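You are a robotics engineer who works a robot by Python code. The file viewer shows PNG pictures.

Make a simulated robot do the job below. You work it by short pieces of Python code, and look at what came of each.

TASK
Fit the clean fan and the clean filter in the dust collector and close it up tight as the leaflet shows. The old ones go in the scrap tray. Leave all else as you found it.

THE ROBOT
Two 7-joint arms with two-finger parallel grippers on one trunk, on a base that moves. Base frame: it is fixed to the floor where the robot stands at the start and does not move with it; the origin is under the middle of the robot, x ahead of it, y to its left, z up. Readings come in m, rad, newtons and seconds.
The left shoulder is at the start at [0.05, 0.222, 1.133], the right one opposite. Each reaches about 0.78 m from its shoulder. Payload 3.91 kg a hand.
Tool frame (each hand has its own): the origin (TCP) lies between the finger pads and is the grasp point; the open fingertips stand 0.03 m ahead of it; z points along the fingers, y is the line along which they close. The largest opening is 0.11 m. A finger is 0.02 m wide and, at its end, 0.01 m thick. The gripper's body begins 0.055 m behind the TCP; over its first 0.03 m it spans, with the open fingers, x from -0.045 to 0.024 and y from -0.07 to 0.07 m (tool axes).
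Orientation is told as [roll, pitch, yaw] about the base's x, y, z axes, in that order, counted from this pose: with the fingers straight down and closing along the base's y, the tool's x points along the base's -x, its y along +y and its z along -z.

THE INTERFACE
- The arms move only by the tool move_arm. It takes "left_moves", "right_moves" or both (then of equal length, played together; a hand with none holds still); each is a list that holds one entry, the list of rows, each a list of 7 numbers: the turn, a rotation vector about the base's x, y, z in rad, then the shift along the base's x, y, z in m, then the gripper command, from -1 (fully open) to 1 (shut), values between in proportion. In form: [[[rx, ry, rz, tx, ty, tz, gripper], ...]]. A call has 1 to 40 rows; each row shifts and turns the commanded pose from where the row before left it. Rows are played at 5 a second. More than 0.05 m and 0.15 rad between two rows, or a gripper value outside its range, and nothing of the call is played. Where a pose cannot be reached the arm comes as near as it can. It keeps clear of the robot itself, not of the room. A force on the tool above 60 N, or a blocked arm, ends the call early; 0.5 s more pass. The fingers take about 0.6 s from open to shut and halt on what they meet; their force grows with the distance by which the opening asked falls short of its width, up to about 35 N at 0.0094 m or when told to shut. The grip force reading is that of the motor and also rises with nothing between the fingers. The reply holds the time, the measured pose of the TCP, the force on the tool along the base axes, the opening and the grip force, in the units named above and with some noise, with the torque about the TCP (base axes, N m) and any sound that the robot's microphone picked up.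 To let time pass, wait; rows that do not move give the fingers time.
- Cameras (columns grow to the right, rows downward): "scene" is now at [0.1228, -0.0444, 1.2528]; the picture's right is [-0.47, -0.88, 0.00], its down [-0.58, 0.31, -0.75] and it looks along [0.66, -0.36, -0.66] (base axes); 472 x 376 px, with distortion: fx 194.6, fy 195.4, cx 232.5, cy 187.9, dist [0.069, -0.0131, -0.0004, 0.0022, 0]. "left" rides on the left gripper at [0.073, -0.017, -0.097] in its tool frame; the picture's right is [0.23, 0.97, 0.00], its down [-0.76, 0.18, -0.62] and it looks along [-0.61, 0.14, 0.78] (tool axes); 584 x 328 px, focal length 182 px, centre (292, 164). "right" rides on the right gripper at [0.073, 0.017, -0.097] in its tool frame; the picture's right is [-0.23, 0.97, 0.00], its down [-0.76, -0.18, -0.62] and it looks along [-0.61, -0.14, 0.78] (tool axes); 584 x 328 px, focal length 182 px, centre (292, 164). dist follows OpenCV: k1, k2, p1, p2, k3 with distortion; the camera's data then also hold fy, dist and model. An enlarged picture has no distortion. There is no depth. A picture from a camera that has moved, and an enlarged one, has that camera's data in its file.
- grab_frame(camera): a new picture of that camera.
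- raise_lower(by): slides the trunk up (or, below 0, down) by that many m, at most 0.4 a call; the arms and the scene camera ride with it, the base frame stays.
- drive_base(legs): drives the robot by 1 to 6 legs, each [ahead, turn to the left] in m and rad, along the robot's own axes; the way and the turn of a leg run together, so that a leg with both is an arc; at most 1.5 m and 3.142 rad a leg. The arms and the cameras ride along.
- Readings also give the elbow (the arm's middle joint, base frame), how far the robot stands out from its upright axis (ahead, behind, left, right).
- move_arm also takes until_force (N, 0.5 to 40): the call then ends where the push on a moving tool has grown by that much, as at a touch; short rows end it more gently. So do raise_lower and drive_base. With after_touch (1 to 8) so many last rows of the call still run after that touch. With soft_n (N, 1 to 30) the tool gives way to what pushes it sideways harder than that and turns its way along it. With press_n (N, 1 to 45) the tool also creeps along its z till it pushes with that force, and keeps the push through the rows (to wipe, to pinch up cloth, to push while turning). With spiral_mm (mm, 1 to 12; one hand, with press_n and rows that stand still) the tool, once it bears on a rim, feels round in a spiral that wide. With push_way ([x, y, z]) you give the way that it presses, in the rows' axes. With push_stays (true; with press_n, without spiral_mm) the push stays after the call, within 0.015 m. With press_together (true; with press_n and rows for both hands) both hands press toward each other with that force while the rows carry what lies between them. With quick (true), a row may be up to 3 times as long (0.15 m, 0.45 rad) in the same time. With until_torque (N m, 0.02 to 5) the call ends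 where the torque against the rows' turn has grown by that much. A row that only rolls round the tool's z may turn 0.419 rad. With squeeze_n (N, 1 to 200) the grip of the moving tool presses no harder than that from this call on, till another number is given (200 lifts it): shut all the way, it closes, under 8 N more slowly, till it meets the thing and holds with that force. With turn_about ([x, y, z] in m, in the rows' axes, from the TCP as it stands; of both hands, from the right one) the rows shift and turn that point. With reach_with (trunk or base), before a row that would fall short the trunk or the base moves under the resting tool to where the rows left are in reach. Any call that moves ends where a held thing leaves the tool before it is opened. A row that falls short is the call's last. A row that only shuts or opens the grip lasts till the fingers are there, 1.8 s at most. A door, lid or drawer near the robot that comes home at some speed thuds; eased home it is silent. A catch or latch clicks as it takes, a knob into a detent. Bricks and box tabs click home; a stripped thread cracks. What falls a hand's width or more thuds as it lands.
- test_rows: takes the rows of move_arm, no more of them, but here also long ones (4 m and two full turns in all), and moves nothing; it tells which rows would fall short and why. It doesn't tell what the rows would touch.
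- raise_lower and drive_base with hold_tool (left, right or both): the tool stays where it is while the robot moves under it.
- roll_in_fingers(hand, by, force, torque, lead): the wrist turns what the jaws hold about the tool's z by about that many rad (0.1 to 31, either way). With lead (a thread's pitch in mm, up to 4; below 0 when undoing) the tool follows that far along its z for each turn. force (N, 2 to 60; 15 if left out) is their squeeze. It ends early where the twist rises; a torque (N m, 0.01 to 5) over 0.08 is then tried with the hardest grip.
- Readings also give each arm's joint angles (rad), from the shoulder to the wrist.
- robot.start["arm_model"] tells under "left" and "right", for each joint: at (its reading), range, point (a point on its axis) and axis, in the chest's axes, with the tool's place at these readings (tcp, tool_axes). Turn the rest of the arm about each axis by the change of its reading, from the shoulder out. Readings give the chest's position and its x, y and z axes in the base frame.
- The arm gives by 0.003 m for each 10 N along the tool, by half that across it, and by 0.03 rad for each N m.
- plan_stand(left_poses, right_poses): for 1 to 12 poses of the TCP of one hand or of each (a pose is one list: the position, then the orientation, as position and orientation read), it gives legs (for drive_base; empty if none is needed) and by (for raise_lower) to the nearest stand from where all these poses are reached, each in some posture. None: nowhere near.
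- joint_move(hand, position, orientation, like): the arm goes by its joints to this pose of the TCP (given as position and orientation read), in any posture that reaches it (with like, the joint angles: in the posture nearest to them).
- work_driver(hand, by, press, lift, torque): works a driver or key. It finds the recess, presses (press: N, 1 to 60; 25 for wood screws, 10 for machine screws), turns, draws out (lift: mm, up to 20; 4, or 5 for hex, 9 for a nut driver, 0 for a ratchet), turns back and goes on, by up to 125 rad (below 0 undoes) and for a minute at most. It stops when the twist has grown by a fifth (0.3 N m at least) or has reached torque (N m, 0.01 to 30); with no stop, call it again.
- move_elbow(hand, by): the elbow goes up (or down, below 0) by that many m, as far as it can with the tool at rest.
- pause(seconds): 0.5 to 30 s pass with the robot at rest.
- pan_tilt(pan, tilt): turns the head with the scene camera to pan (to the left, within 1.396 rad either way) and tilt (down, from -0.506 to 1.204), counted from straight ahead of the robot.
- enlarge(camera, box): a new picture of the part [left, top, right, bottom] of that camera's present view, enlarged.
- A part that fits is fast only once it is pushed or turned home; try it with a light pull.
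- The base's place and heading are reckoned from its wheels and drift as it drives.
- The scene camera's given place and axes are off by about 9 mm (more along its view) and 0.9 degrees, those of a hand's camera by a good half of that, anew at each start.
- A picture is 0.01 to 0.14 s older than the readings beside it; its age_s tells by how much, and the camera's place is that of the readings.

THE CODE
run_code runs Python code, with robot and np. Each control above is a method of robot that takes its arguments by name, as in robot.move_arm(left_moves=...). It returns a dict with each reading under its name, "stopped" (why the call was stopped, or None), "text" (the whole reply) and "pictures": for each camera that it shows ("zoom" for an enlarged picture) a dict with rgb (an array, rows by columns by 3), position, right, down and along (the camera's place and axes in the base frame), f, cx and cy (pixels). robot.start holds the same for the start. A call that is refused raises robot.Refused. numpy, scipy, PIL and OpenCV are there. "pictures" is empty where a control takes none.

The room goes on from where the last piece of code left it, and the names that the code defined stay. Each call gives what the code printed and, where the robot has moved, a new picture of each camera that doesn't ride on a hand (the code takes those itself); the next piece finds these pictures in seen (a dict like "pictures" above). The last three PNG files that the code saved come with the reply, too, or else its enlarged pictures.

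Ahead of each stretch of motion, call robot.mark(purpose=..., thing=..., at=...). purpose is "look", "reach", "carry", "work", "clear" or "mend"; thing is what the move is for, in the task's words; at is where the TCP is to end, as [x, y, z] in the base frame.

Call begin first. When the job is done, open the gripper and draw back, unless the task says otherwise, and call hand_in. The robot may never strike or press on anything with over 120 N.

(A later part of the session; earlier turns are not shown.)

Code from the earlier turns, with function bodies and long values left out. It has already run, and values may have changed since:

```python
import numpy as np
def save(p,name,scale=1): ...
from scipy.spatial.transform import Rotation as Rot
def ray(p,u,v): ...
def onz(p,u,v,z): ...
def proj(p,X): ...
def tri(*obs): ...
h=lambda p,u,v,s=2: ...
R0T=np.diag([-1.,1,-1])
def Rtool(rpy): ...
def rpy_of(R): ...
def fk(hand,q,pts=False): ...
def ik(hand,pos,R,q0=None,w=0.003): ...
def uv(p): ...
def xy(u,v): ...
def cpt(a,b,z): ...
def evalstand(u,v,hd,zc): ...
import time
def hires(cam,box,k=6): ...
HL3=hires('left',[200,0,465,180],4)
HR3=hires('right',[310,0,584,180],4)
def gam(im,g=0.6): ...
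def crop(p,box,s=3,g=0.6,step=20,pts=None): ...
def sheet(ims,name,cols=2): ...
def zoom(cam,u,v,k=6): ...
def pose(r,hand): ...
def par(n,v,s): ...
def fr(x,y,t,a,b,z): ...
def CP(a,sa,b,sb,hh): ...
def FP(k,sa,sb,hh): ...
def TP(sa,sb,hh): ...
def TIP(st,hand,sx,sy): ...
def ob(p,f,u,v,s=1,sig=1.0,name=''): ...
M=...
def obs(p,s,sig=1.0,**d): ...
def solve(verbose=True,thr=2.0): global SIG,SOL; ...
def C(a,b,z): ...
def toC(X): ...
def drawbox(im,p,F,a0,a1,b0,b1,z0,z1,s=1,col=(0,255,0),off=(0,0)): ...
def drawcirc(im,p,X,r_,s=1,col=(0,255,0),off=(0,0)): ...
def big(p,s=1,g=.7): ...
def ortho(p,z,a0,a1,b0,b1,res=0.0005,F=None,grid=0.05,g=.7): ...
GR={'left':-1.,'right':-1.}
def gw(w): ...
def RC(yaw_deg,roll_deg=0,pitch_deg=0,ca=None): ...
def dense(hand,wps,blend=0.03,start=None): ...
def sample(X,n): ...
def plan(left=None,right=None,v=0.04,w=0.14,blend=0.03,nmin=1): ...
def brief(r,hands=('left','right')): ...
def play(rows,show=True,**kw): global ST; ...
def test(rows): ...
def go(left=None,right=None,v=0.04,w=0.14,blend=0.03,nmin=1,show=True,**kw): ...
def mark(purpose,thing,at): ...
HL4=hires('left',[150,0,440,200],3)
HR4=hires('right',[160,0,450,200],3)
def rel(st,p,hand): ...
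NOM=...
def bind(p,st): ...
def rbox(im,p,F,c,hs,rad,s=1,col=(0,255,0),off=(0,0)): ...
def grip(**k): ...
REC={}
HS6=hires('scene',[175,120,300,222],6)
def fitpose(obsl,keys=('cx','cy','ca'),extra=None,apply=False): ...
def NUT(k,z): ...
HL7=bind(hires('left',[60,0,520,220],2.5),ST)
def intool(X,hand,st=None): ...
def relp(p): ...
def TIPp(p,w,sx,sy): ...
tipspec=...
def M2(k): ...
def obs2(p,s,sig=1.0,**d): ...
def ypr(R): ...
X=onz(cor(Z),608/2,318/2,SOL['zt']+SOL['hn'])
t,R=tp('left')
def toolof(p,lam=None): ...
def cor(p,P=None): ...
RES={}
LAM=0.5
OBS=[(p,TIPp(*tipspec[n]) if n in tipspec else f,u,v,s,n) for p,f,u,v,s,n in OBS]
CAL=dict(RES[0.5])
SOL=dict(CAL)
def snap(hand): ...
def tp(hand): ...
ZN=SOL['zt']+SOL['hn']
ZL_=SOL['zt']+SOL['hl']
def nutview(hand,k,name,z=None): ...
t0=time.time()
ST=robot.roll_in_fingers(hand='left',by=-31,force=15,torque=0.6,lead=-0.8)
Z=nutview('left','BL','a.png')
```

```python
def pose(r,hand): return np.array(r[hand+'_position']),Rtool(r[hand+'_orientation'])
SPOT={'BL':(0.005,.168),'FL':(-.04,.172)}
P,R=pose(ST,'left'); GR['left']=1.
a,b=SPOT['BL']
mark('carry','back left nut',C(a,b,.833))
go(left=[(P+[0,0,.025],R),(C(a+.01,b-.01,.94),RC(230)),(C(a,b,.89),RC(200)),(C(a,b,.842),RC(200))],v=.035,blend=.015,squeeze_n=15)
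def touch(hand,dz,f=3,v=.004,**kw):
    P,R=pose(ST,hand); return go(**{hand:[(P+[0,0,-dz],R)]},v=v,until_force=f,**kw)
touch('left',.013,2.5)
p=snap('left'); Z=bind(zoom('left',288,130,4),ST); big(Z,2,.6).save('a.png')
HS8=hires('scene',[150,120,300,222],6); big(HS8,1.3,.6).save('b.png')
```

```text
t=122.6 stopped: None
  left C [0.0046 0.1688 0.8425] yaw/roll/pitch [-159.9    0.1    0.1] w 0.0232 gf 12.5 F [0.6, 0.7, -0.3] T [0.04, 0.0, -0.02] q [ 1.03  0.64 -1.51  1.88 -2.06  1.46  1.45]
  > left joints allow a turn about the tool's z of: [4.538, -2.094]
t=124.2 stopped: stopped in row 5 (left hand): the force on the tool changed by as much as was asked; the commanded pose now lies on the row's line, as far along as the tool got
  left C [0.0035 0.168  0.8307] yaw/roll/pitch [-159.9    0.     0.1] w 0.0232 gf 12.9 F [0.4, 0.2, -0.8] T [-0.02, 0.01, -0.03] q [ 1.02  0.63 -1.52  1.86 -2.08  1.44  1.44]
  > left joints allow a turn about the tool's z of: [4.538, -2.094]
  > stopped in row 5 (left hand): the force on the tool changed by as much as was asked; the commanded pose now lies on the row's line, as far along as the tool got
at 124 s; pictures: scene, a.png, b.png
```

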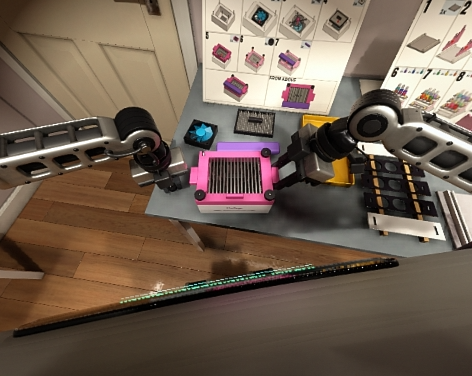

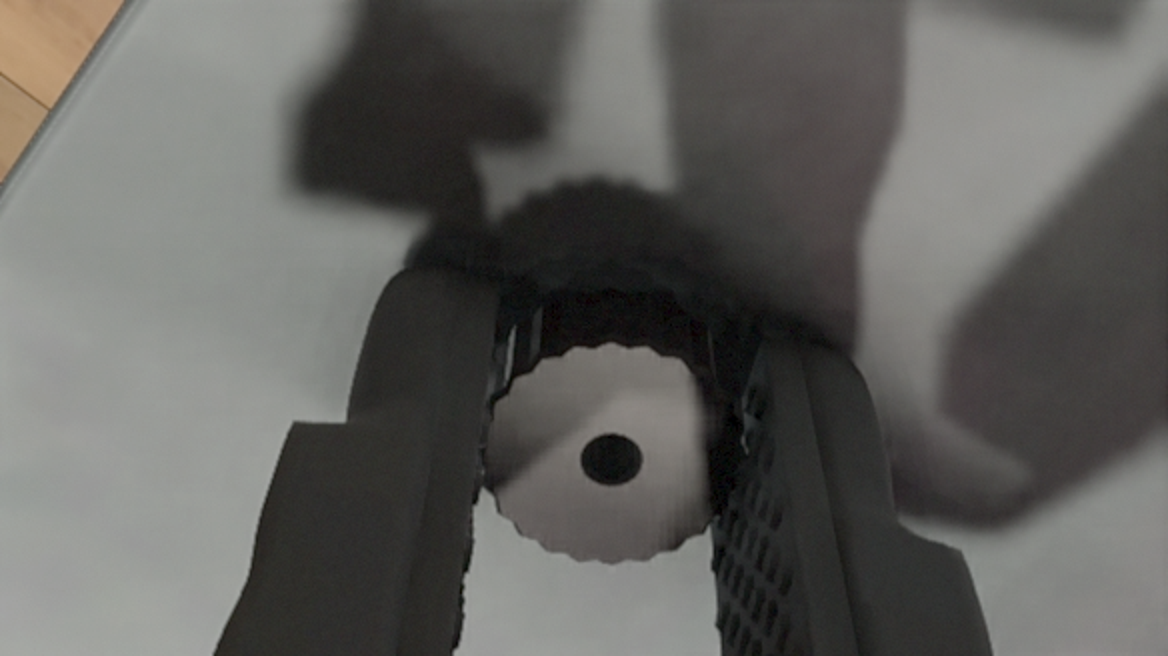

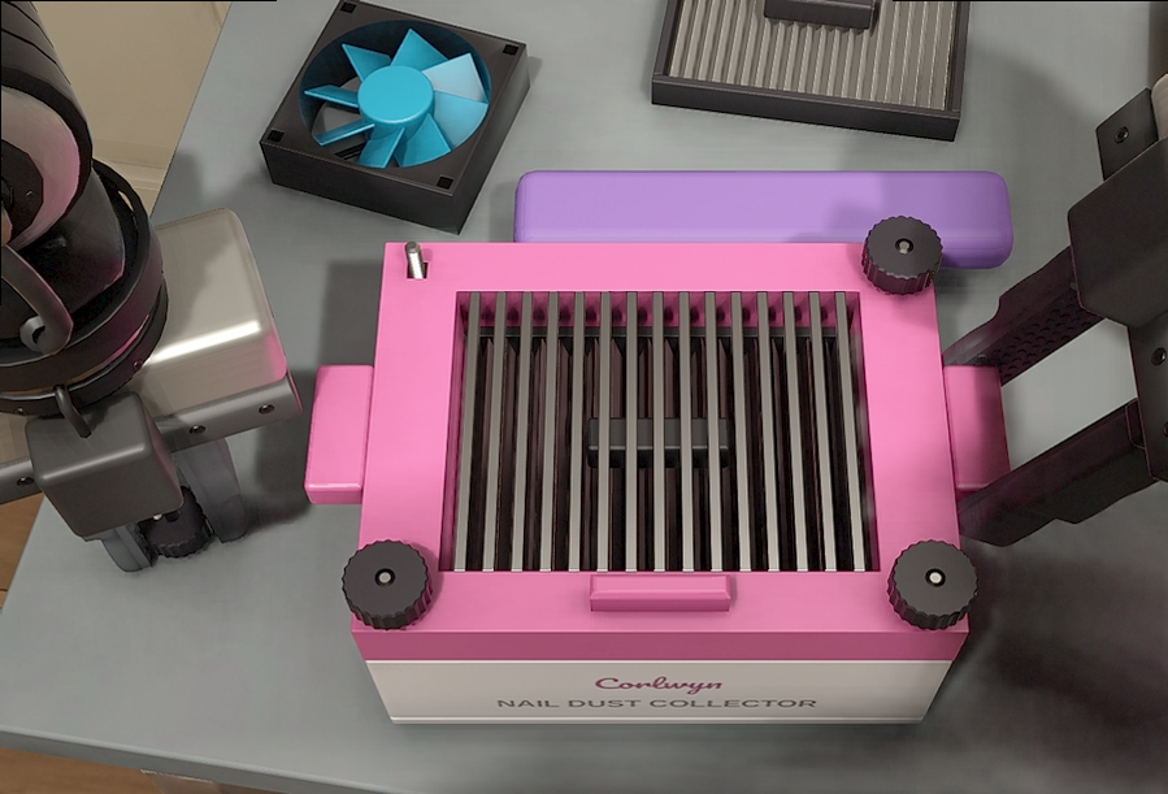

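```python
REC['nutBL_down']=ST
P,R=pose(ST,'left')
mark('clear','back left nut',P+[0,0,.09])
grip(left=gw(.04),show=False)
mark('reach','front left nut',NUT('FL',.937))
go(left=[(P+[0,0,.04],R),(C(-.01,.15,.94),RC(175)),(NUT('FL',.95),RC(120),gw(.042)),(NUT('FL',.937),RC(110),gw(.042))],v=.035,blend=.015)
Z=nutview('left','FL','a.png')
HS8=hires('scene',[150,140,230,222],6); big(HS8,1.5,.6).save('b.png')
```

```text
t=128.1 stopped: None
  left C [-0.0561  0.0773  0.9355] yaw/roll/pitch [110.    0.1   0.1] w 0.0413 gf 0.0 F [-0.6, -0.3, 0.9] T [-0.05, -0.02, 0.0] q [ 1.27  0.42 -1.56  2.14 -1.86  1.62  0.33]
  > left joints allow a turn about the tool's z of: [3.316, -2.793]
at 128 s; pictures: scene, a.png, b.png
```

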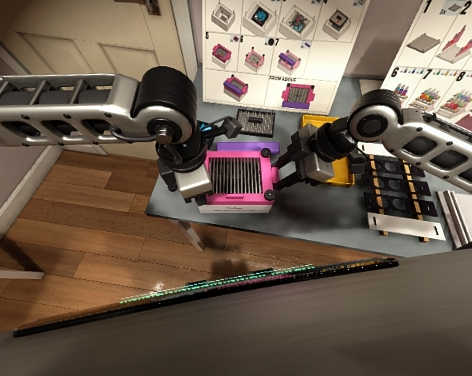

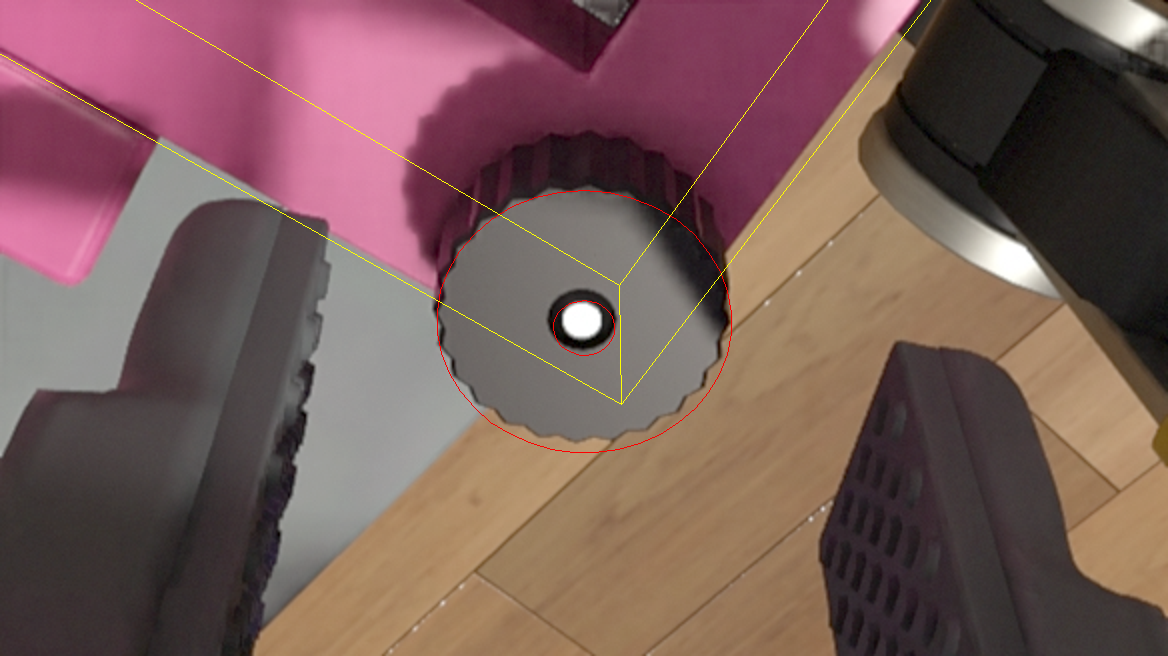

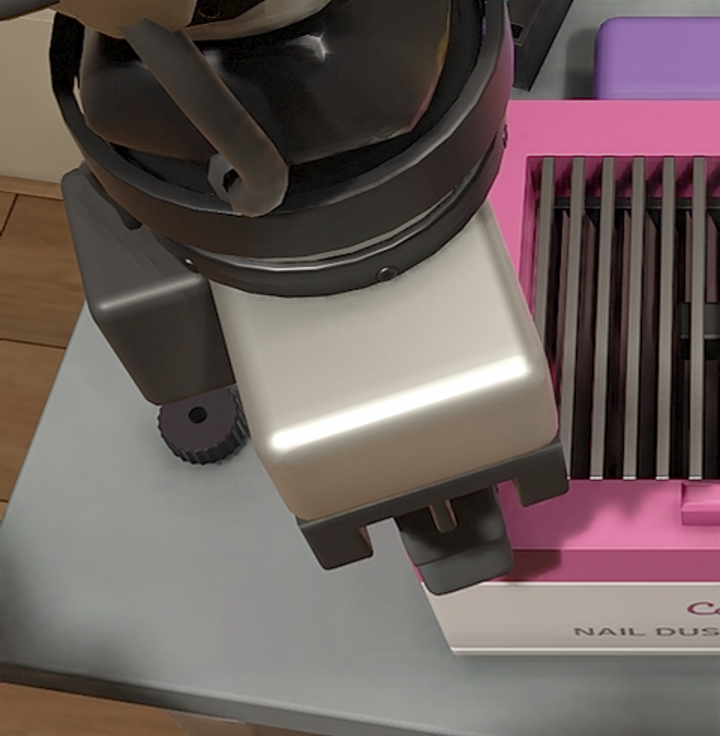

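```python
def plan(left=None,right=None,v=0.04,w=0.14,blend=0.03,nmin=1):
    D={hd:dense(hd,wp,blend,start=tp(hd)) for hd,wp in (('left',left),('right',right)) if wp}
    for n in range(nmin,200):
        rows={hd:sample(X,n) for hd,X in D.items()}
        if all(np.linalg.norm(r_[:,:3],axis=1).max()<=w and np.linalg.norm(r_[:,3:6],axis=1).max()<=v for r_ in rows.values()): return rows
def touch(hand,dz,f=3,v=.004,**kw):
    n=max(1,int(np.ceil(dz/v))); return play({hand:np.array([[0,0,0,0,0,-dz/n,GR[hand]]]*n)},until_force=f,**kw)
X=onz(cor(Z),582/2,320/2,ZN); print(toC(X))
tgt=np.r_[X[:2],.915]
mark('reach','front left nut',tgt)
go(left=[(tgt,RC(110),gw(.034))],v=.012)
mark('work','front left nut',tgt+[0,0,.008])
ST=robot.roll_in_fingers(hand='left',by=-31,force=20,torque=0.6,lead=-0.8); brief(ST)
Z=nutview('left','FL','a.png')
```

```text
[-0.0565  0.0766  0.8957]
t=128.9 stopped: None
  left C [-0.0553  0.0778  0.9167] yaw/roll/pitch [110.1   0.1   0.1] w 0.0345 gf 0.0 F [0.6, -0.8, 0.0] T [0.0, 0.02, 0.0] q [ 1.24  0.42 -1.6   2.12 -1.92  1.59  0.32]
  > left joints allow a turn about the tool's z of: [3.316, -2.793]
t=197.1 stopped: None
  left C [-0.0556  0.0779  0.918 ] yaw/roll/pitch [-109.6    0.4   -0.5] w 0.0346 gf 0.0 F [0.0, 0.4, -0.2] T [-0.02, 0.0, 0.01] q [ 0.93  0.39 -1.3   2.13 -2.1   1.87  2.65]
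  right C [ 0.0001 -0.1127  0.8928] yaw/roll/pitch [89.4 30.1 -0.2] w 0.0434 gf 27.3 F [-0.7, -0.2, 0.3] T [0.02, 0.03, 0.08] q [ 0.26  0.97 -0.61  2.22  1.21 -1.25 -0.56]
  > left_mean force: [0.11, -0.06, -0.06]
  > right_mean force: [0.17, -0.2, -0.03]
  > fingers rolled: -18.151
  > strokes: 7
at 197 s; pictures: scene, a.png
```

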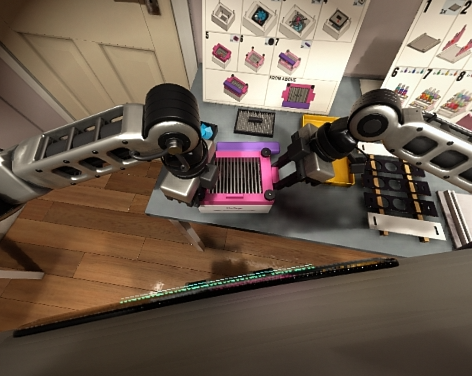

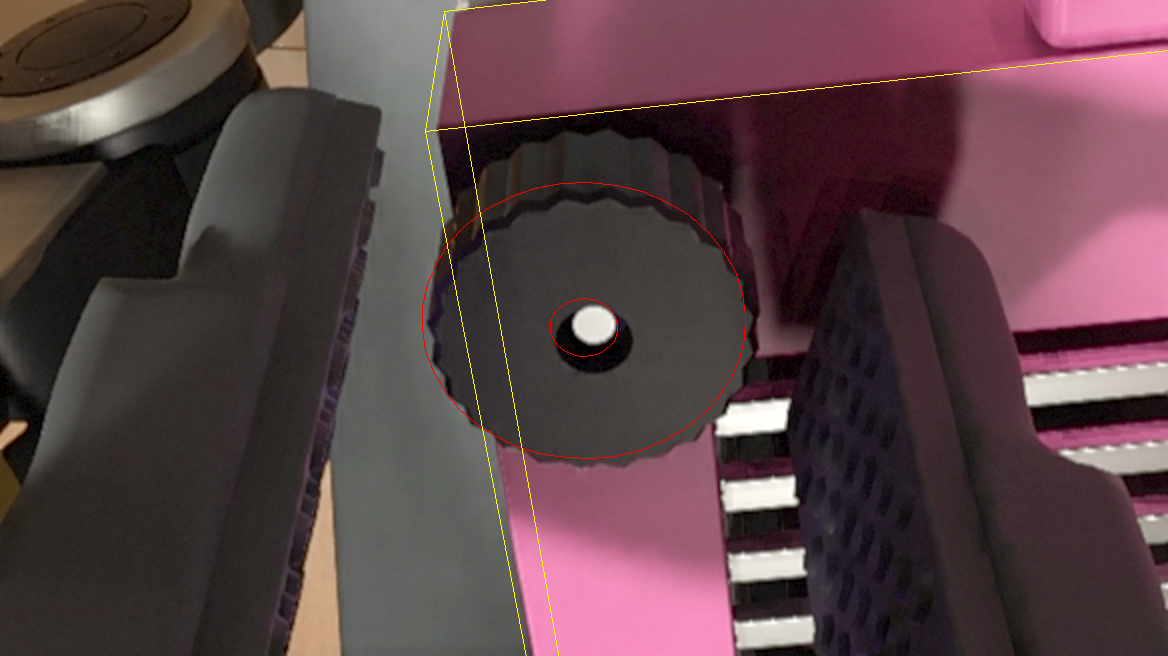

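```python
ST=robot.roll_in_fingers(hand='left',by=-15,force=15,torque=0.6,lead=-0.8); brief(ST)
Z=nutview('left','FL','a.png')
```

```text
t=212.4 stopped: it has come off its thread and is still held
  left C [-0.0572  0.0771  0.9244] yaw/roll/pitch [-109.5    0.4   -0.5] w 0.0218 gf 13.6 F [-0.2, -0.8, -0.2] T [0.02, 0.0, -0.01] q [ 1.02  0.4  -1.37  2.14 -2.03  1.81  2.7 ]
  right C [ 0.0001 -0.1127  0.8928] yaw/roll/pitch [89.4 30.1 -0.2] w 0.0434 gf 28.1 F [-0.9, 0.9, -0.1] T [-0.01, -0.03, 0.08] q [ 0.26  0.97 -0.61  2.22  1.21 -1.25 -0.56]
  > fingers rolled: -3.142
  > strokes: 2
at 212 s; pictures: scene, a.png
```

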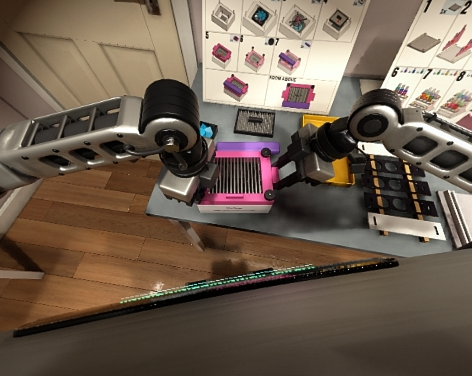

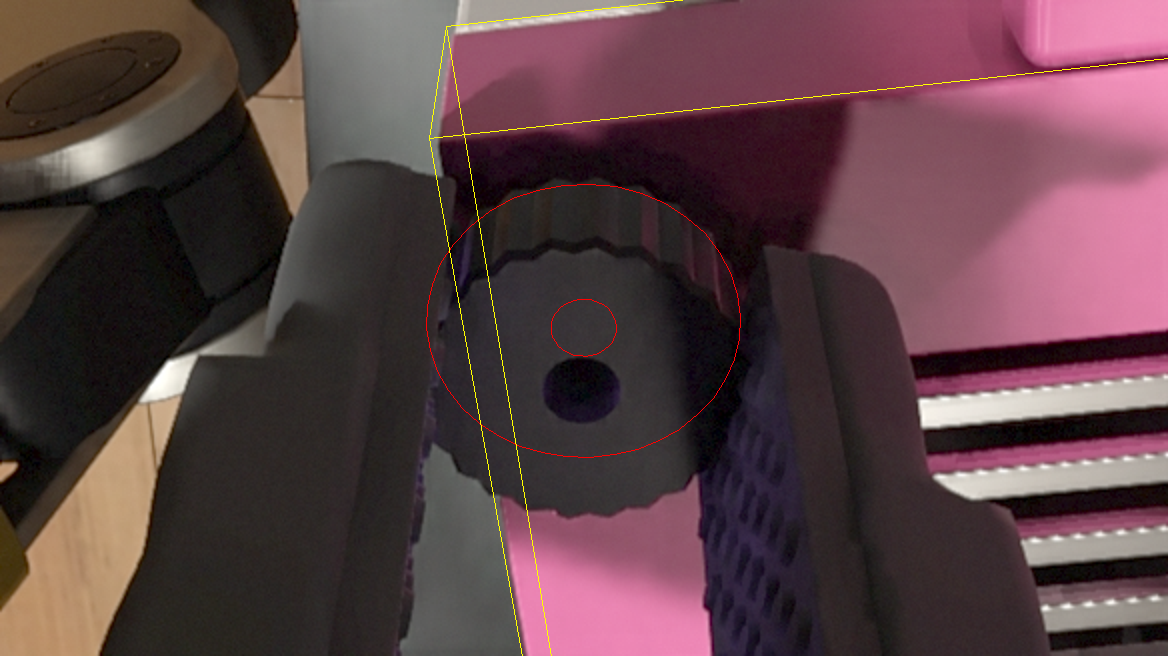

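```python
P,R=tp('left'); GR['left']=1.
a,b=SPOT['FL']
mark('carry','front left nut',C(a,b,.833))
go(left=[(P+[0,0,.025],R),(C(a-.003,b-.01,.94),RC(225)),(C(a,b,.89),RC(205)),(C(a,b,.842),RC(205))],v=.035,blend=.015,squeeze_n=15)
touch('left',.013,3)
REC['nutFL_down']=ST
def chest(X,R):
    A=np.array(ST['chest axes']).T; return A.T@(X-np.array(ST['chest position'])),A.T@R
def ikw(hand,X,R,q0=None):
    p,Rr=chest(X,R); q,e=ik(hand,p,Rr,ST[hand+'_joint angles'] if q0 is None else q0); el=np.array(ST['chest position'])+np.array(ST['chest axes']).T@fk(hand,q,1)[2][3]; return q,e,el
for n,X,R in [('ear',C(0,.098,.9),RC(270)),('up',C(0,.098,.95),RC(270)),('over',C(-.052,-.119,.95),RC(261)),('down',C(-.052,-.119,.842),RC(261))]:
    q,e,el=ikw('left',X,R); print(n,q.round(2),round(e,4),toC(el))
for n,X,R in [('ear',C(0,-.098,.9),RC(90)),('over',C(-.082,-.312,.95),RC(81)),('down',C(-.082,-.312,.842),RC(81))]:
    q,e,el=ikw('right',X,R); print(n,q.round(2),round(e,4),toC(el))
```

```text
t=214.6 stopped: None
  left C [-0.0395  0.1727  0.8418] yaw/roll/pitch [-155.3    0.1   -0.1] w 0.0218 gf 13.8 F [0.5, 0.6, -0.2] T [0.01, -0.04, 0.01] q [ 0.99  0.73 -1.53  2.05 -2.12  1.47  1.62]
  > left joints allow a turn about the tool's z of: [4.887, -1.92]
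t=216.1 stopped: stopped in row 4 (left hand): the force on the tool changed by as much as was asked; the commanded pose now lies on the row's line, as far along as the tool got
  left C [-0.0382  0.1738  0.8331] yaw/roll/pitch [-155.2    0.1   -0.1] w 0.0218 gf 13.4 F [-1.0, 0.4, 0.6] T [0.01, -0.01, -0.03] q [ 0.97  0.72 -1.54  2.03 -2.14  1.45  1.62]
  > left joints allow a turn about the tool's z of: [4.887, -2.094]
  > stopped in row 4 (left hand): the force on the tool changed by as much as was asked; the commanded pose now lies on the row's line, as far along as the tool got
ear [ 0.97  0.42 -1.29  1.93 -2.08  1.76  2.79] 0.0001 [-0.1144  0.3594  1.0462]
up [ 1.09  0.42 -1.26  1.98 -1.94  1.82  2.85] 0.0001 [-0.0976  0.3621  1.076 ]
over [ 0.98 -0.29 -1.33  1.58 -2.17  1.93  2.94] 0.0001 [-0.0803  0.1534  1.0484]
down [ 0.78 -0.24 -1.45  1.43 -2.38  1.73  2.81] 0.0001 [-0.1146  0.1611  1.0004]
ear [ 0.61  0.65 -0.92  2.18  0.94 -1.91 -0.25] 0.0001 [-0.0828 -0.3616  1.0056]
over [ 0.41  1.89 -0.87  2.46  1.48 -1.08 -0.55] 0.0177 [-0.2337 -0.5062  1.2772]
down [ 0.06  1.63 -0.89  2.36  0.96 -0.97 -0.31] 0.0001 [-0.2001 -0.5116  1.2039]
at 216 s; pictures: scene
```

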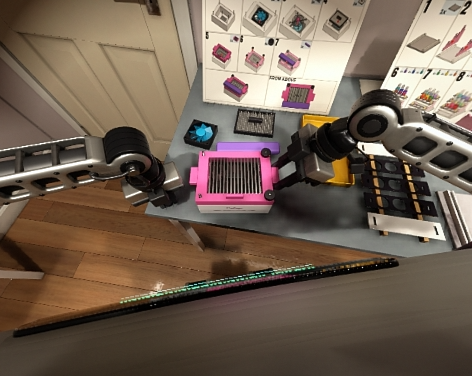

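```python
P,R=tp('left')
mark('clear','front left nut',P+[0,0,.09])
grip(left=gw(.04),show=False)
mark('reach','left ear of the lid',C(0,.101,.93))
rows=plan(left=[(P+[0,0,.04],R),(C(-.025,.15,.935),RC(235),gw(.05)),(C(0,.105,.945),RC(267),gw(.058)),(C(0,.101,.928),RC(270),gw(.058))],v=.035,blend=.015); test(rows); play(rows)
def view(hand,name,box=None,k=3,s=1.0,draw=None,g=.6):
    H=bind(hires(hand,box or ([150,0,440,200] if hand=='left' else [150,0,440,200]),k),ST); im=big(H,s,g)
    if draw: draw(im,H,s)
    im.save(name); return H
def drawlid(im,p,s,F=C,z0=None):
    z0=ZL_ if z0 is None else z0
    drawbox(im,p,F,-.068,.068,-.0877,.0877,z0-.023,z0,s,(255,255,0))
    for sb in(1,-1): drawbox(im,p,F,-.0217,.0217,sb*.0877,sb*.106,z0-.011,z0-.001,s,(0,255,255))
HL9=view('left','a.png',k=4,draw=drawlid)
HS9=hires('scene',[300,150,420,260],6); big(HS9,1.4,.6).save('b.png')
```

```text
11 rows: every row is in reach
t=219.1 stopped: None
  left C [0.0019 0.1006 0.9285] yaw/roll/pitch [-90.    0.2  -0.2] w 0.0578 gf 0.1 F [0.3, 0.4, 0.3] T [-0.01, 0.03, 0.0] q [ 1.06  0.44 -1.31  1.96 -1.99  1.77  2.83]
  > left joints allow a turn about the tool's z of: [5.934, -0.175]
at 219 s; pictures: scene, a.png, b.png
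```

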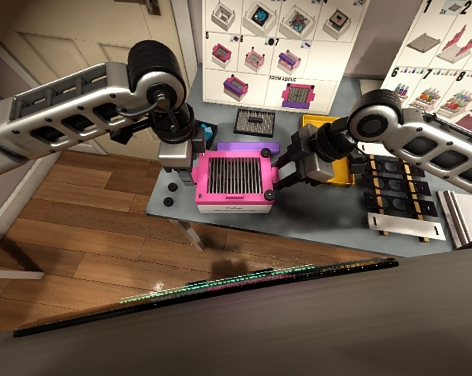

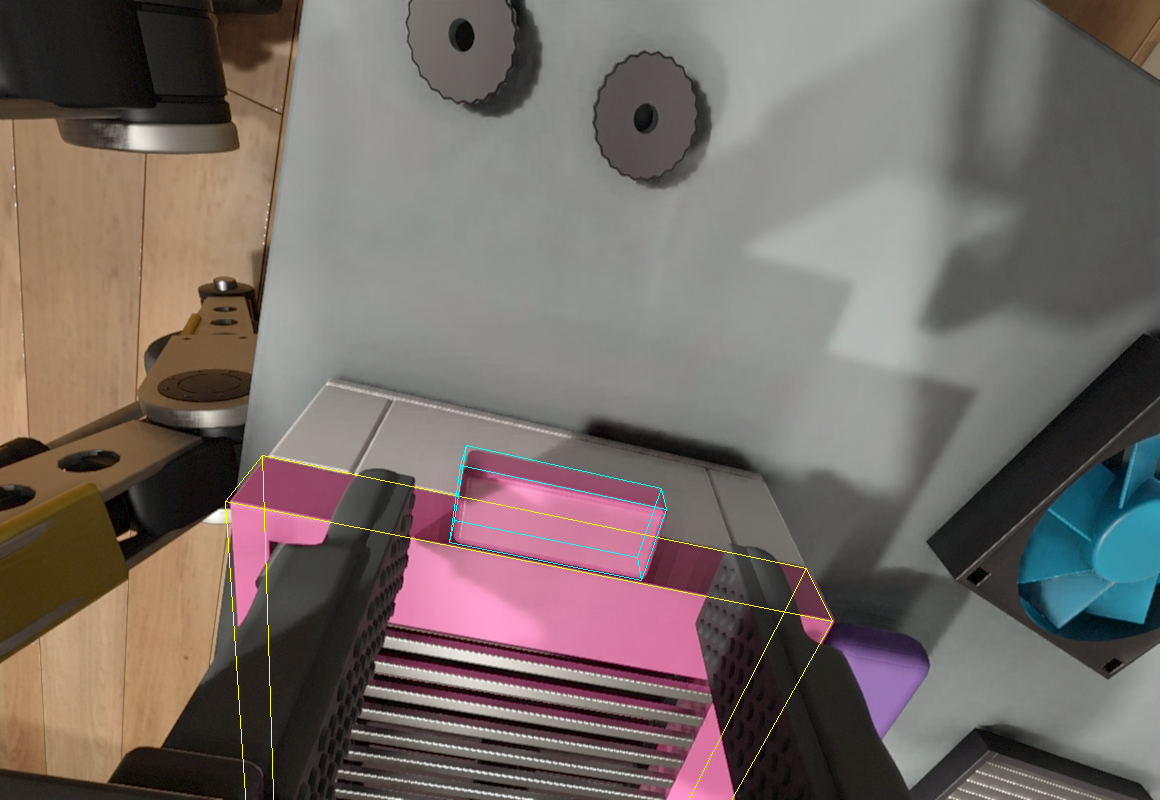

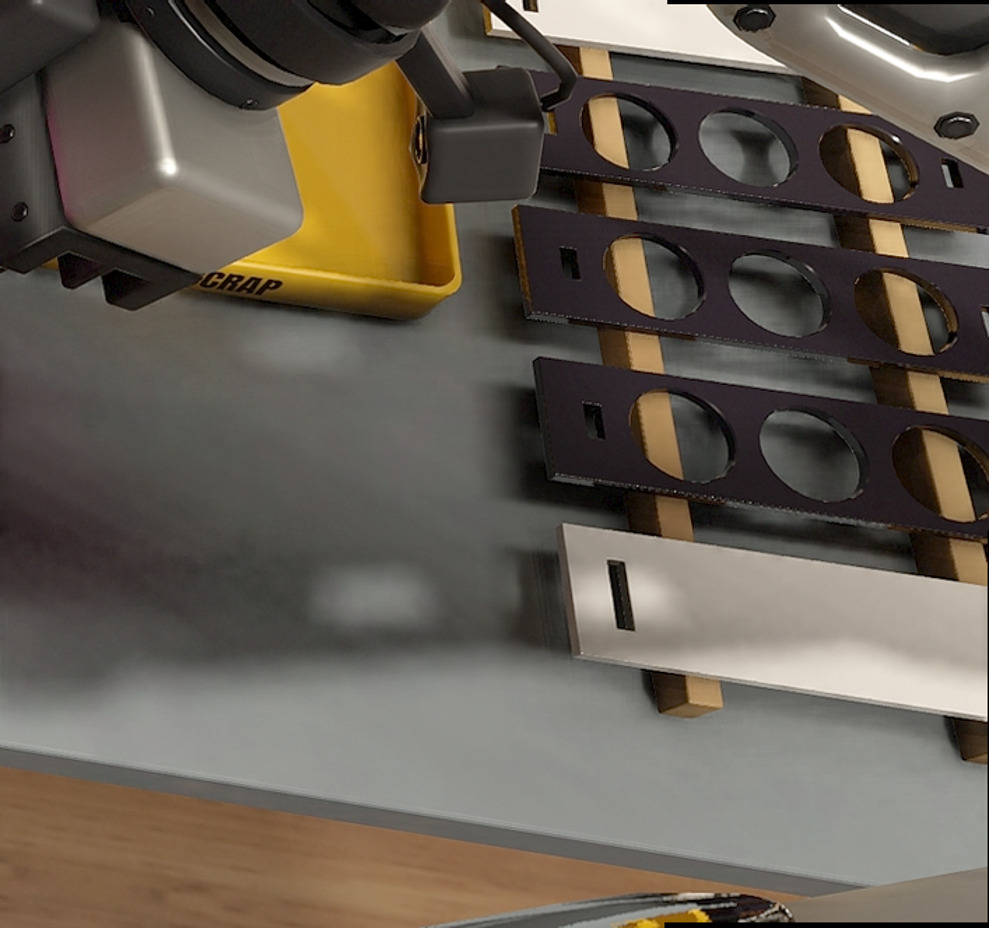

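```python
mark('reach','left ear of the lid',C(0,.1005,.899))
go(left=[(C(0,.1005,.899),RC(270),gw(.056))],v=.014)
grip(left=1,squeeze_n=30)
REC['earL']=ST
P,R=tp('right')
mark('reach','front right nut',NUT('FR',.937))
grip(right=gw(.056),show=False)
rows=plan(right=[(P-.035*R[:,2]+[0,0,.012],R),(C(-.035,-.105,.95),RC(55,12),gw(.046)),(NUT('FR',.948),RC(25),gw(.042)),(NUT('FR',.937),RC(20),gw(.042))],v=.03,blend=.015); test(rows); play(rows)
Z=nutview('right','FR','a.png')
```

```text
t=220.4 stopped: None
  left C [-0.0005  0.102   0.8993] yaw/roll/pitch [-90.   -0.3   0.1] w 0.0565 gf 0.0 F [0.1, 0.2, 0.2] T [-0.04, 0.04, 0.01] q [ 1.01  0.45 -1.34  1.94 -2.05  1.71  2.8 ]
  > left joints allow a turn about the tool's z of: [5.934, -0.349]
t=221.3 stopped: None
  left C [-0.0004  0.1021  0.8997] yaw/roll/pitch [-89.9  -0.3  -0.1] w 0.0437 gf 27.6 F [3.2, 0.4, 0.1] T [0.01, 0.01, 0.0] q [ 1.01  0.45 -1.34  1.93 -2.05  1.7   2.8 ]
  > left_mean force: [1.12, -0.35, -0.29]
  > right_mean force: [-0.14, -0.29, -0.14]
  > left joints allow a turn about the tool's z of: [5.934, -0.349]
12 rows: every row is in reach
t=224.8 stopped: None
  right C [-0.0565 -0.076   0.936 ] yaw/roll/pitch [19.9 -0.2 -0.2] w 0.0424 gf 0.0 F [-0.9, -0.4, -1.0] T [0.0, -0.01, -0.01] q [ 0.84  0.64 -1.16  2.37  1.1  -1.92  1.34]
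  > right joints allow a turn about the tool's z of: [1.745, -4.538]
at 225 s; pictures: scene, a.png
```

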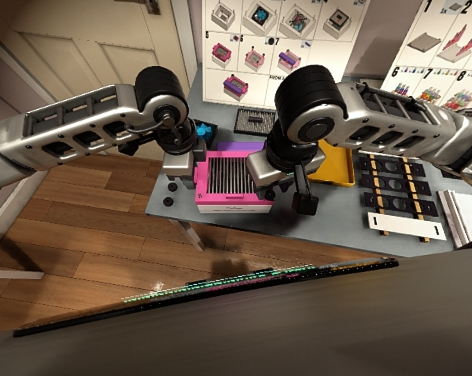

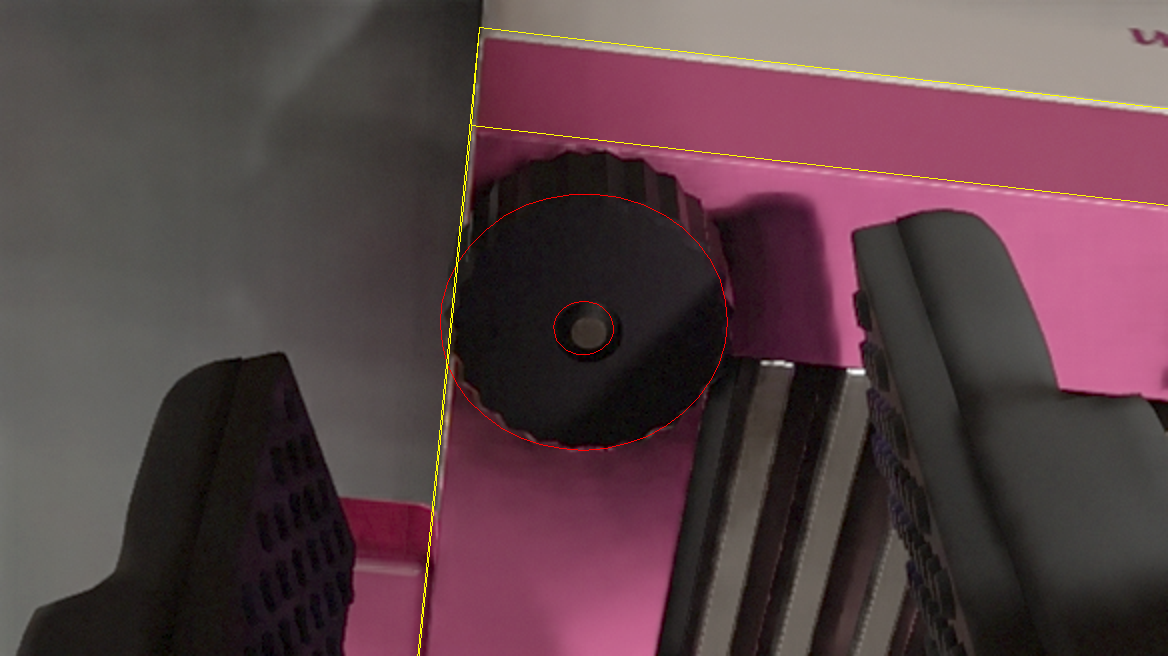

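```python
X=onz(cor(Z),589/2,331/2,ZN); print(toC(X))
tgt=np.r_[X[:2],.915]
mark('reach','front right nut',tgt)
go(right=[(tgt,RC(20),gw(.034))],v=.012)
mark('work','front right nut',tgt+[0,0,.008])
def undo(hand):
    global ST
    tot=0
    for i in range(3):
        ST=robot.roll_in_fingers(hand=hand,by=-31 if i==0 else -12,force=20 if i==0 else 15,torque=0.6,lead=-0.8); brief(ST,[hand])
        if ST['stopped']: break
        if ST['fingers rolled']>-3: break
undo('right')
Z=nutview('right','FR','a.png')
```

```text
[-0.0569 -0.0766  0.8957]
t=225.5 stopped: None
  right C [-0.0577 -0.0765  0.9168] yaw/roll/pitch [19.9 -0.2 -0.2] w 0.0343 gf 0.1 F [0.2, -0.7, -0.6] T [0.02, 0.0, -0.02] q [ 0.83  0.66 -1.24  2.34  1.04 -1.84  1.32]
  > right joints allow a turn about the tool's z of: [1.745, -4.538]
t=293.6 stopped: it has come off its thread and is still held
  right C [-0.0573 -0.0769  0.9259] yaw/roll/pitch [-98.8   0.    0.1] w 0.0216 gf 20.8 F [-0.2, 0.0, -0.4] T [-0.01, 0.01, -0.01] q [ 1.23  0.71 -1.6   2.35  1.21 -1.57 -2.76]
  > fingers rolled: -19.897
  > strokes: 7
at 294 s; pictures: scene, a.png
```

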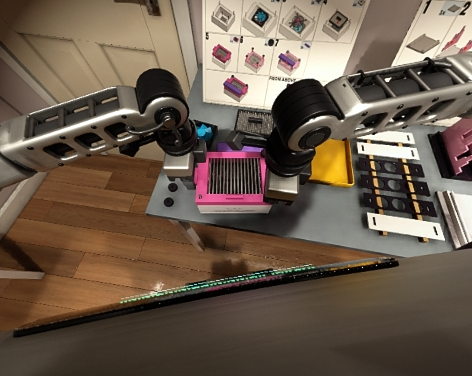

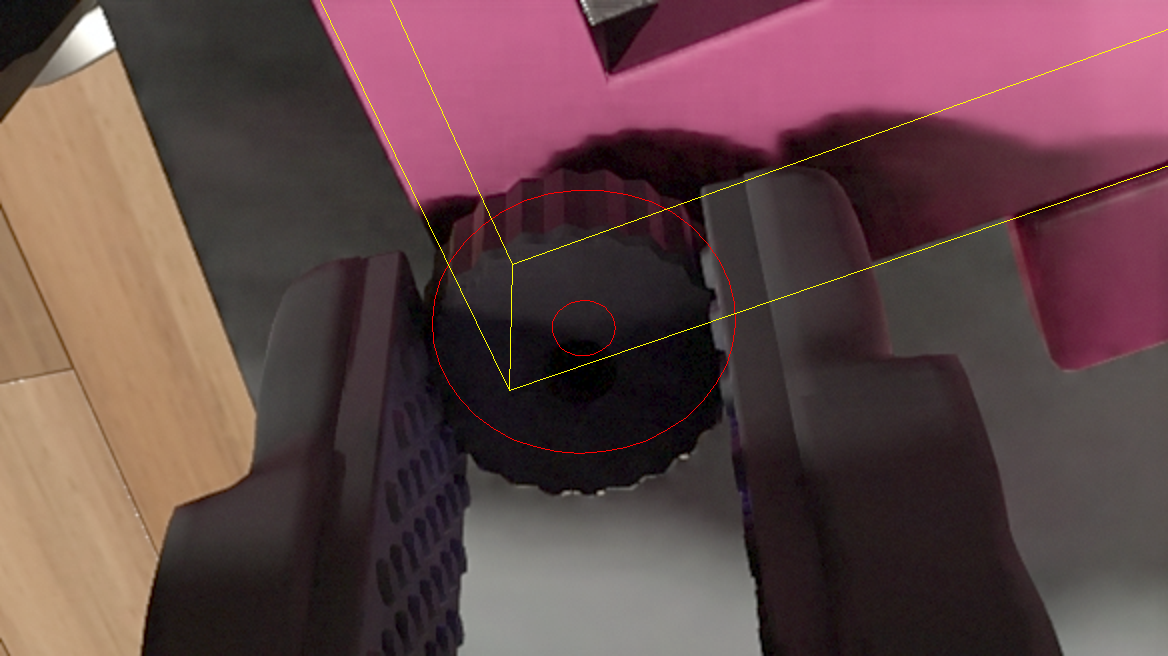

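```python
SPOT.update(FR=(.038,-.157),BR=(.088,-.164))
P,R=tp('right'); GR['right']=1.
a,b=SPOT['FR']
mark('carry','front right nut',C(a,b,.833))
rows=plan(right=[(P+[0,0,.025],R),(C(-.01,-.125,.95),RC(175)),(C(a,b,.915),RC(100)),(C(a,b,.88),RC(90)),(C(a,b,.843),RC(90))],v=.035,blend=.015); test(rows); play(rows,squeeze_n=15)
touch('right',.014,3)
REC['nutFR_down']=ST
Z=bind(zoom('right',292,130,3),ST); big(Z,2,.6).save('a.png')
```

```text
25 rows: every row is in reach
t=299.0 stopped: None
  right C [ 0.039  -0.156   0.8451] yaw/roll/pitch [90.1 -0.2  0.1] w 0.022 gf 14.4 F [0.1, -0.5, 0.4] T [-0.04, 0.01, -0.01] q [ 0.92  0.93 -1.39  2.02  1.08 -1.43 -0.33]
  > right joints allow a turn about the tool's z of: [3.84, -2.793]
t=300.4 stopped: stopped in row 4 (right hand): the force on the tool changed by as much as was asked; the commanded pose now lies on the row's line, as far along as the tool got
  right C [ 0.0379 -0.1547  0.8348] yaw/roll/pitch [90.2 -0.2  0.1] w 0.022 gf 14.1 F [0.7, 0.2, 0.2] T [0.01, 0.03, -0.01] q [ 0.9   0.92 -1.4   2.    1.06 -1.41 -0.33]
  > right joints allow a turn about the tool's z of: [4.014, -2.793]
  > stopped in row 4 (right hand): the force on the tool changed by as much as was asked; the commanded pose now lies on the row's line, as far along as the tool got
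at 300 s; pictures: scene, a.png
```

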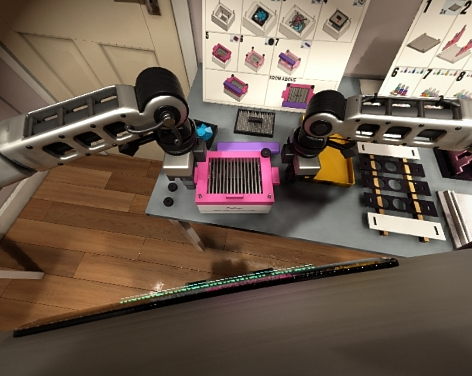

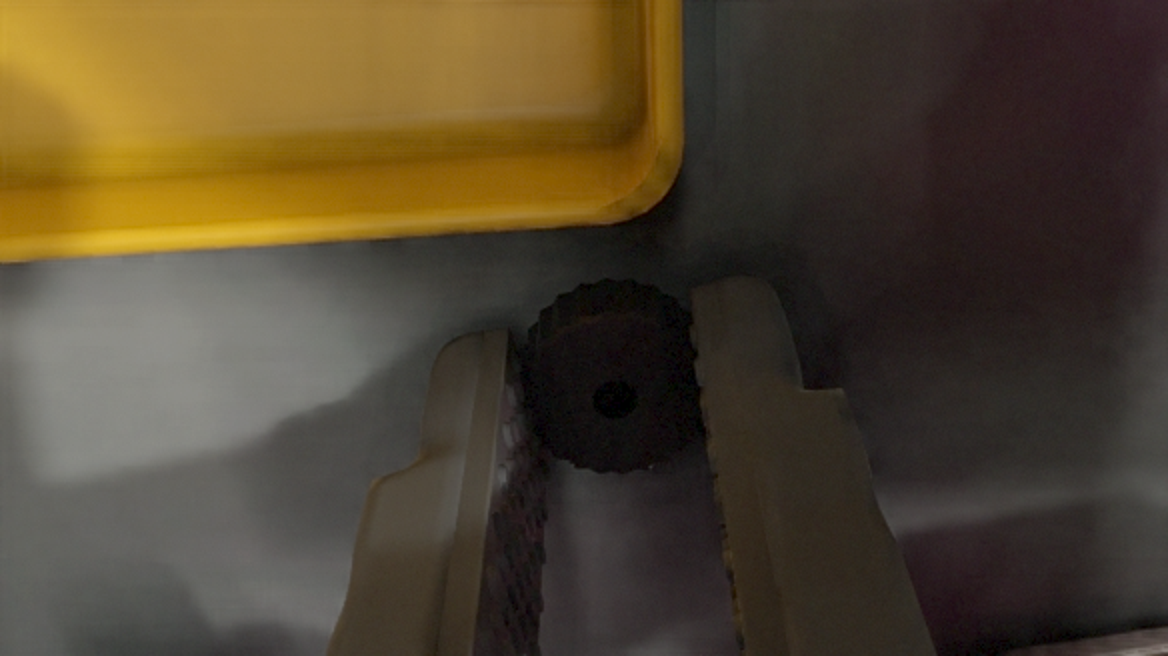

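```python
P,R=tp('right')
mark('clear','front right nut',P+[0,0,.09])
grip(right=gw(.038),show=False)
mark('reach','back right nut',NUT('BR',.937))
go(right=[(P+[0,0,.05],R),(C(.043,-.14,.94),RC(85)),(NUT('BR',.95),RC(65),gw(.042)),(NUT('BR',.937),RC(60),gw(.042))],v=.035,blend=.015)
Z=nutview('right','BR','a.png')
```

```text
t=303.2 stopped: None
  right C [ 0.0587 -0.0757  0.9377] yaw/roll/pitch [59.9  0.   0. ] w 0.0419 gf 0.0 F [0.6, 0.9, -0.8] T [0.0, -0.03, -0.01] q [ 1.08  0.67 -1.24  1.98  1.22 -1.72  0.33]
  > right joints allow a turn about the tool's z of: [2.793, -3.316]
at 303 s; pictures: scene, a.png
```

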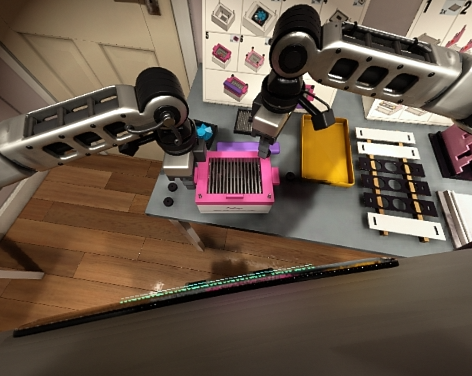

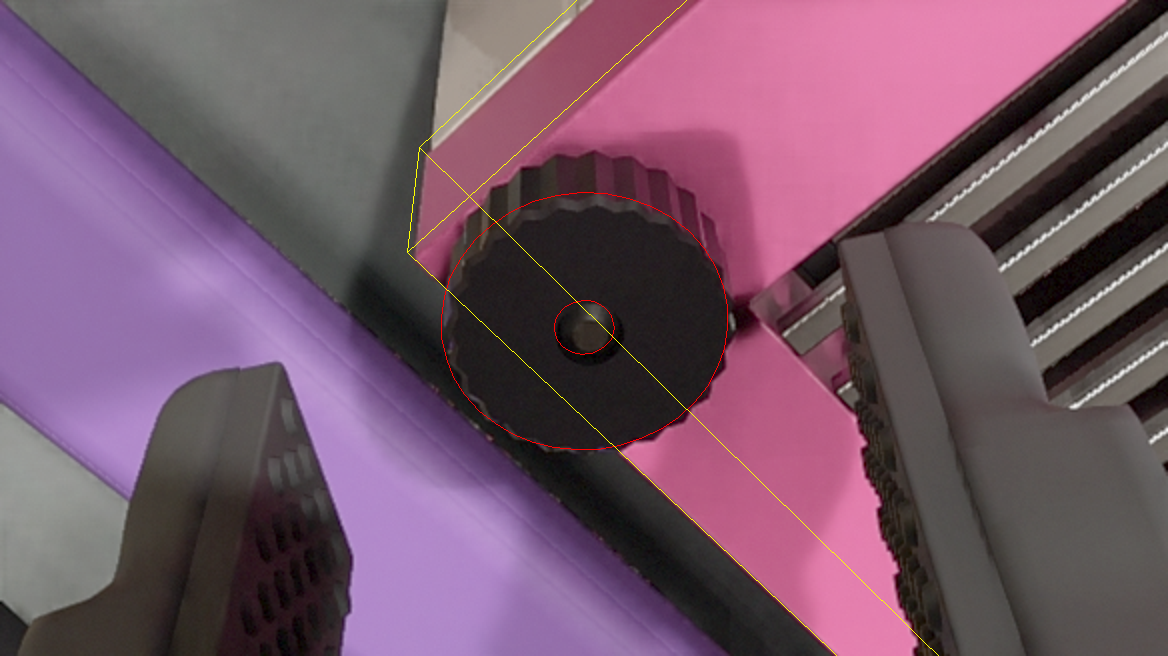

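```python
X=onz(cor(Z),590/2,333/2,ZN); print(toC(X))
tgt=np.r_[X[:2],.915]
mark('reach','back right nut',tgt)
go(right=[(tgt,RC(60),gw(.034))],v=.012)
mark('work','back right nut',tgt+[0,0,.008])
undo('right')
Z=nutview('right','BR','a.png')
```

```text
[ 0.057  -0.0764  0.8957]
t=304.0 stopped: None
  right C [ 0.0552 -0.0781  0.9161] yaw/roll/pitch [60.1  0.  -0.4] w 0.0344 gf 0.2 F [-0.5, 0.1, 0.1] T [0.01, 0.01, -0.02] q [ 1.05  0.68 -1.29  1.97  1.17 -1.66  0.32]
  > right joints allow a turn about the tool's z of: [2.793, -3.316]
t=371.9 stopped: None
  right C [ 0.0574 -0.077   0.9177] yaw/roll/pitch [-129.4    0.8    0.1] w 0.0355 gf 0.1 F [0.8, 0.3, 0.4] T [0.05, 0.04, -0.01] q [ 1.11  0.7  -1.35  1.96  1.22 -1.61 -2.65]
  > left_mean force: [0.14, 0.39, -0.01]
  > right_mean force: [0.07, -0.01, -0.04]
  > fingers rolled: -18.675
  > strokes: 7
t=386.9 stopped: it has come off its thread and is still held
  right C [ 0.0573 -0.0755  0.9237] yaw/roll/pitch [-129.5    0.9    0.2] w 0.0217 gf 13.1 F [0.6, 1.0, 0.6] T [-0.02, 0.02, -0.02] q [ 1.11  0.69 -1.34  1.97  1.23 -1.63 -2.65]
  > fingers rolled: -3.142
  > strokes: 2
at 387 s; pictures: scene, a.png
```

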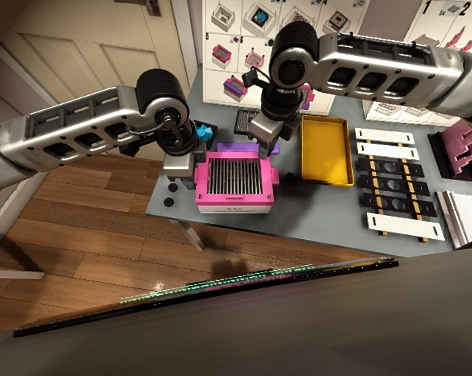

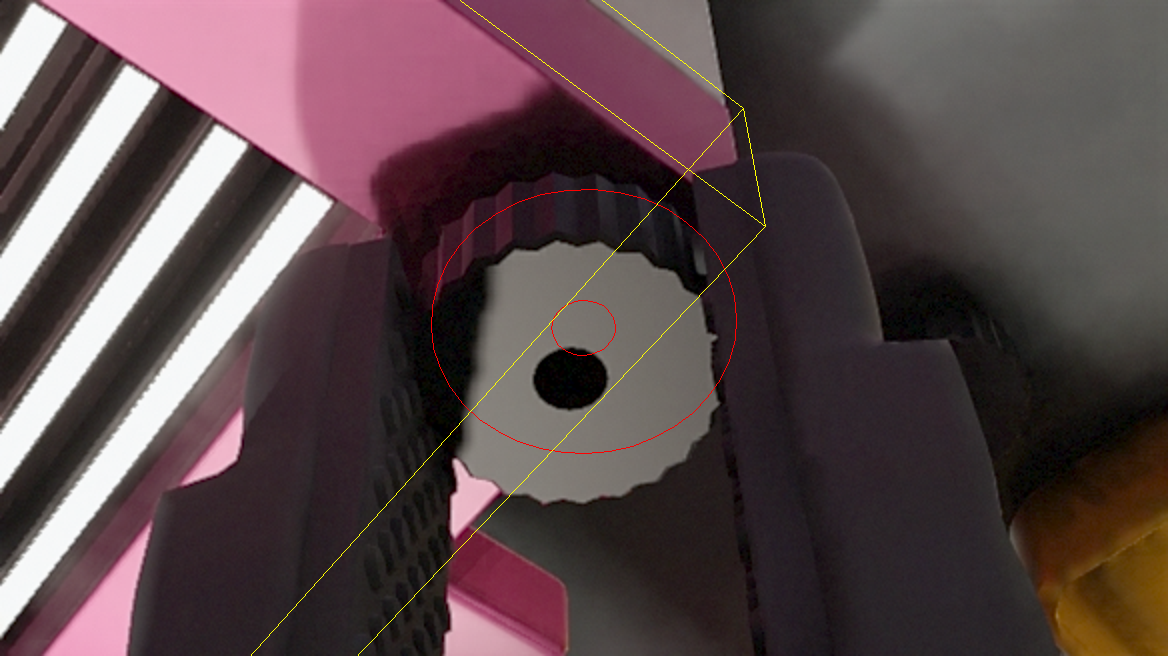

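```python
P,R=tp('right'); GR['right']=1.
a,b=SPOT['BR']
mark('carry','back right nut',C(a,b,.834))
go(right=[(P+[0,0,.025],R),(C(.075,-.135,.945),RC(160)),(C(a,b,.91),RC(100)),(C(a,b,.88),RC(90)),(C(a,b,.843),RC(90))],v=.035,blend=.015,squeeze_n=15)
touch('right',.014,3)
REC['nutBR_down']=ST
P,R=tp('right')
mark('clear','back right nut',P+[0,0,.07])
grip(right=gw(.038),show=False)
Rr_ear=RC(90,20); Pr_ear=C(0,-.1005,.8685)-0.03*Rr_ear[:,2]
mark('reach','right ear of the lid',Pr_ear-.035*Rr_ear[:,2])
go(right=[(P+[0,0,.05],R),(C(.04,-.15,.925),RC(90,12),gw(.055)),(Pr_ear-.035*Rr_ear[:,2],Rr_ear,gw(.058))],v=.035,blend=.015)
HR10=view('right','a.png',k=4,draw=drawlid)
```

```text
t=391.6 stopped: None
  right C [ 0.0894 -0.1652  0.8418] yaw/roll/pitch [90.2  0.1 -0.1] w 0.0217 gf 13.5 F [0.4, 0.5, 0.4] T [-0.01, 0.02, 0.0] q [ 0.79  0.84 -1.14  1.82  1.04 -1.5  -0.54]
  > right joints allow a turn about the tool's z of: [4.189, -2.443]
t=393.0 stopped: stopped in row 4 (right hand): the force on the tool changed by as much as was asked; the commanded pose now lies on the row's line, as far along as the tool got
  right C [ 0.0895 -0.163   0.8334] yaw/roll/pitch [90.3  0.1 -0.1] w 0.0217 gf 13.5 F [-0.1, 1.1, 0.0] T [0.03, -0.02, 0.02] q [ 0.78  0.84 -1.15  1.8   1.03 -1.49 -0.55]
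  > right joints allow a turn about the tool's z of: [4.363, -2.443]
  > stopped in row 4 (right hand): the force on the tool changed by as much as was asked; the commanded pose now lies on the row's line, as far along as the tool got
t=395.5 stopped: None
  right C [ 0.0003 -0.1231  0.9314] yaw/roll/pitch [90.2 20.1 -0. ] w 0.0582 gf 0.1 F [0.8, 0.2, 0.5] T [-0.04, 0.01, 0.0] q [ 0.68  1.07 -0.96  2.3   1.26 -1.34 -0.35]
  > right joints allow a turn about the tool's z of: [3.665, -2.618]
at 396 s; pictures: scene, a.png
```

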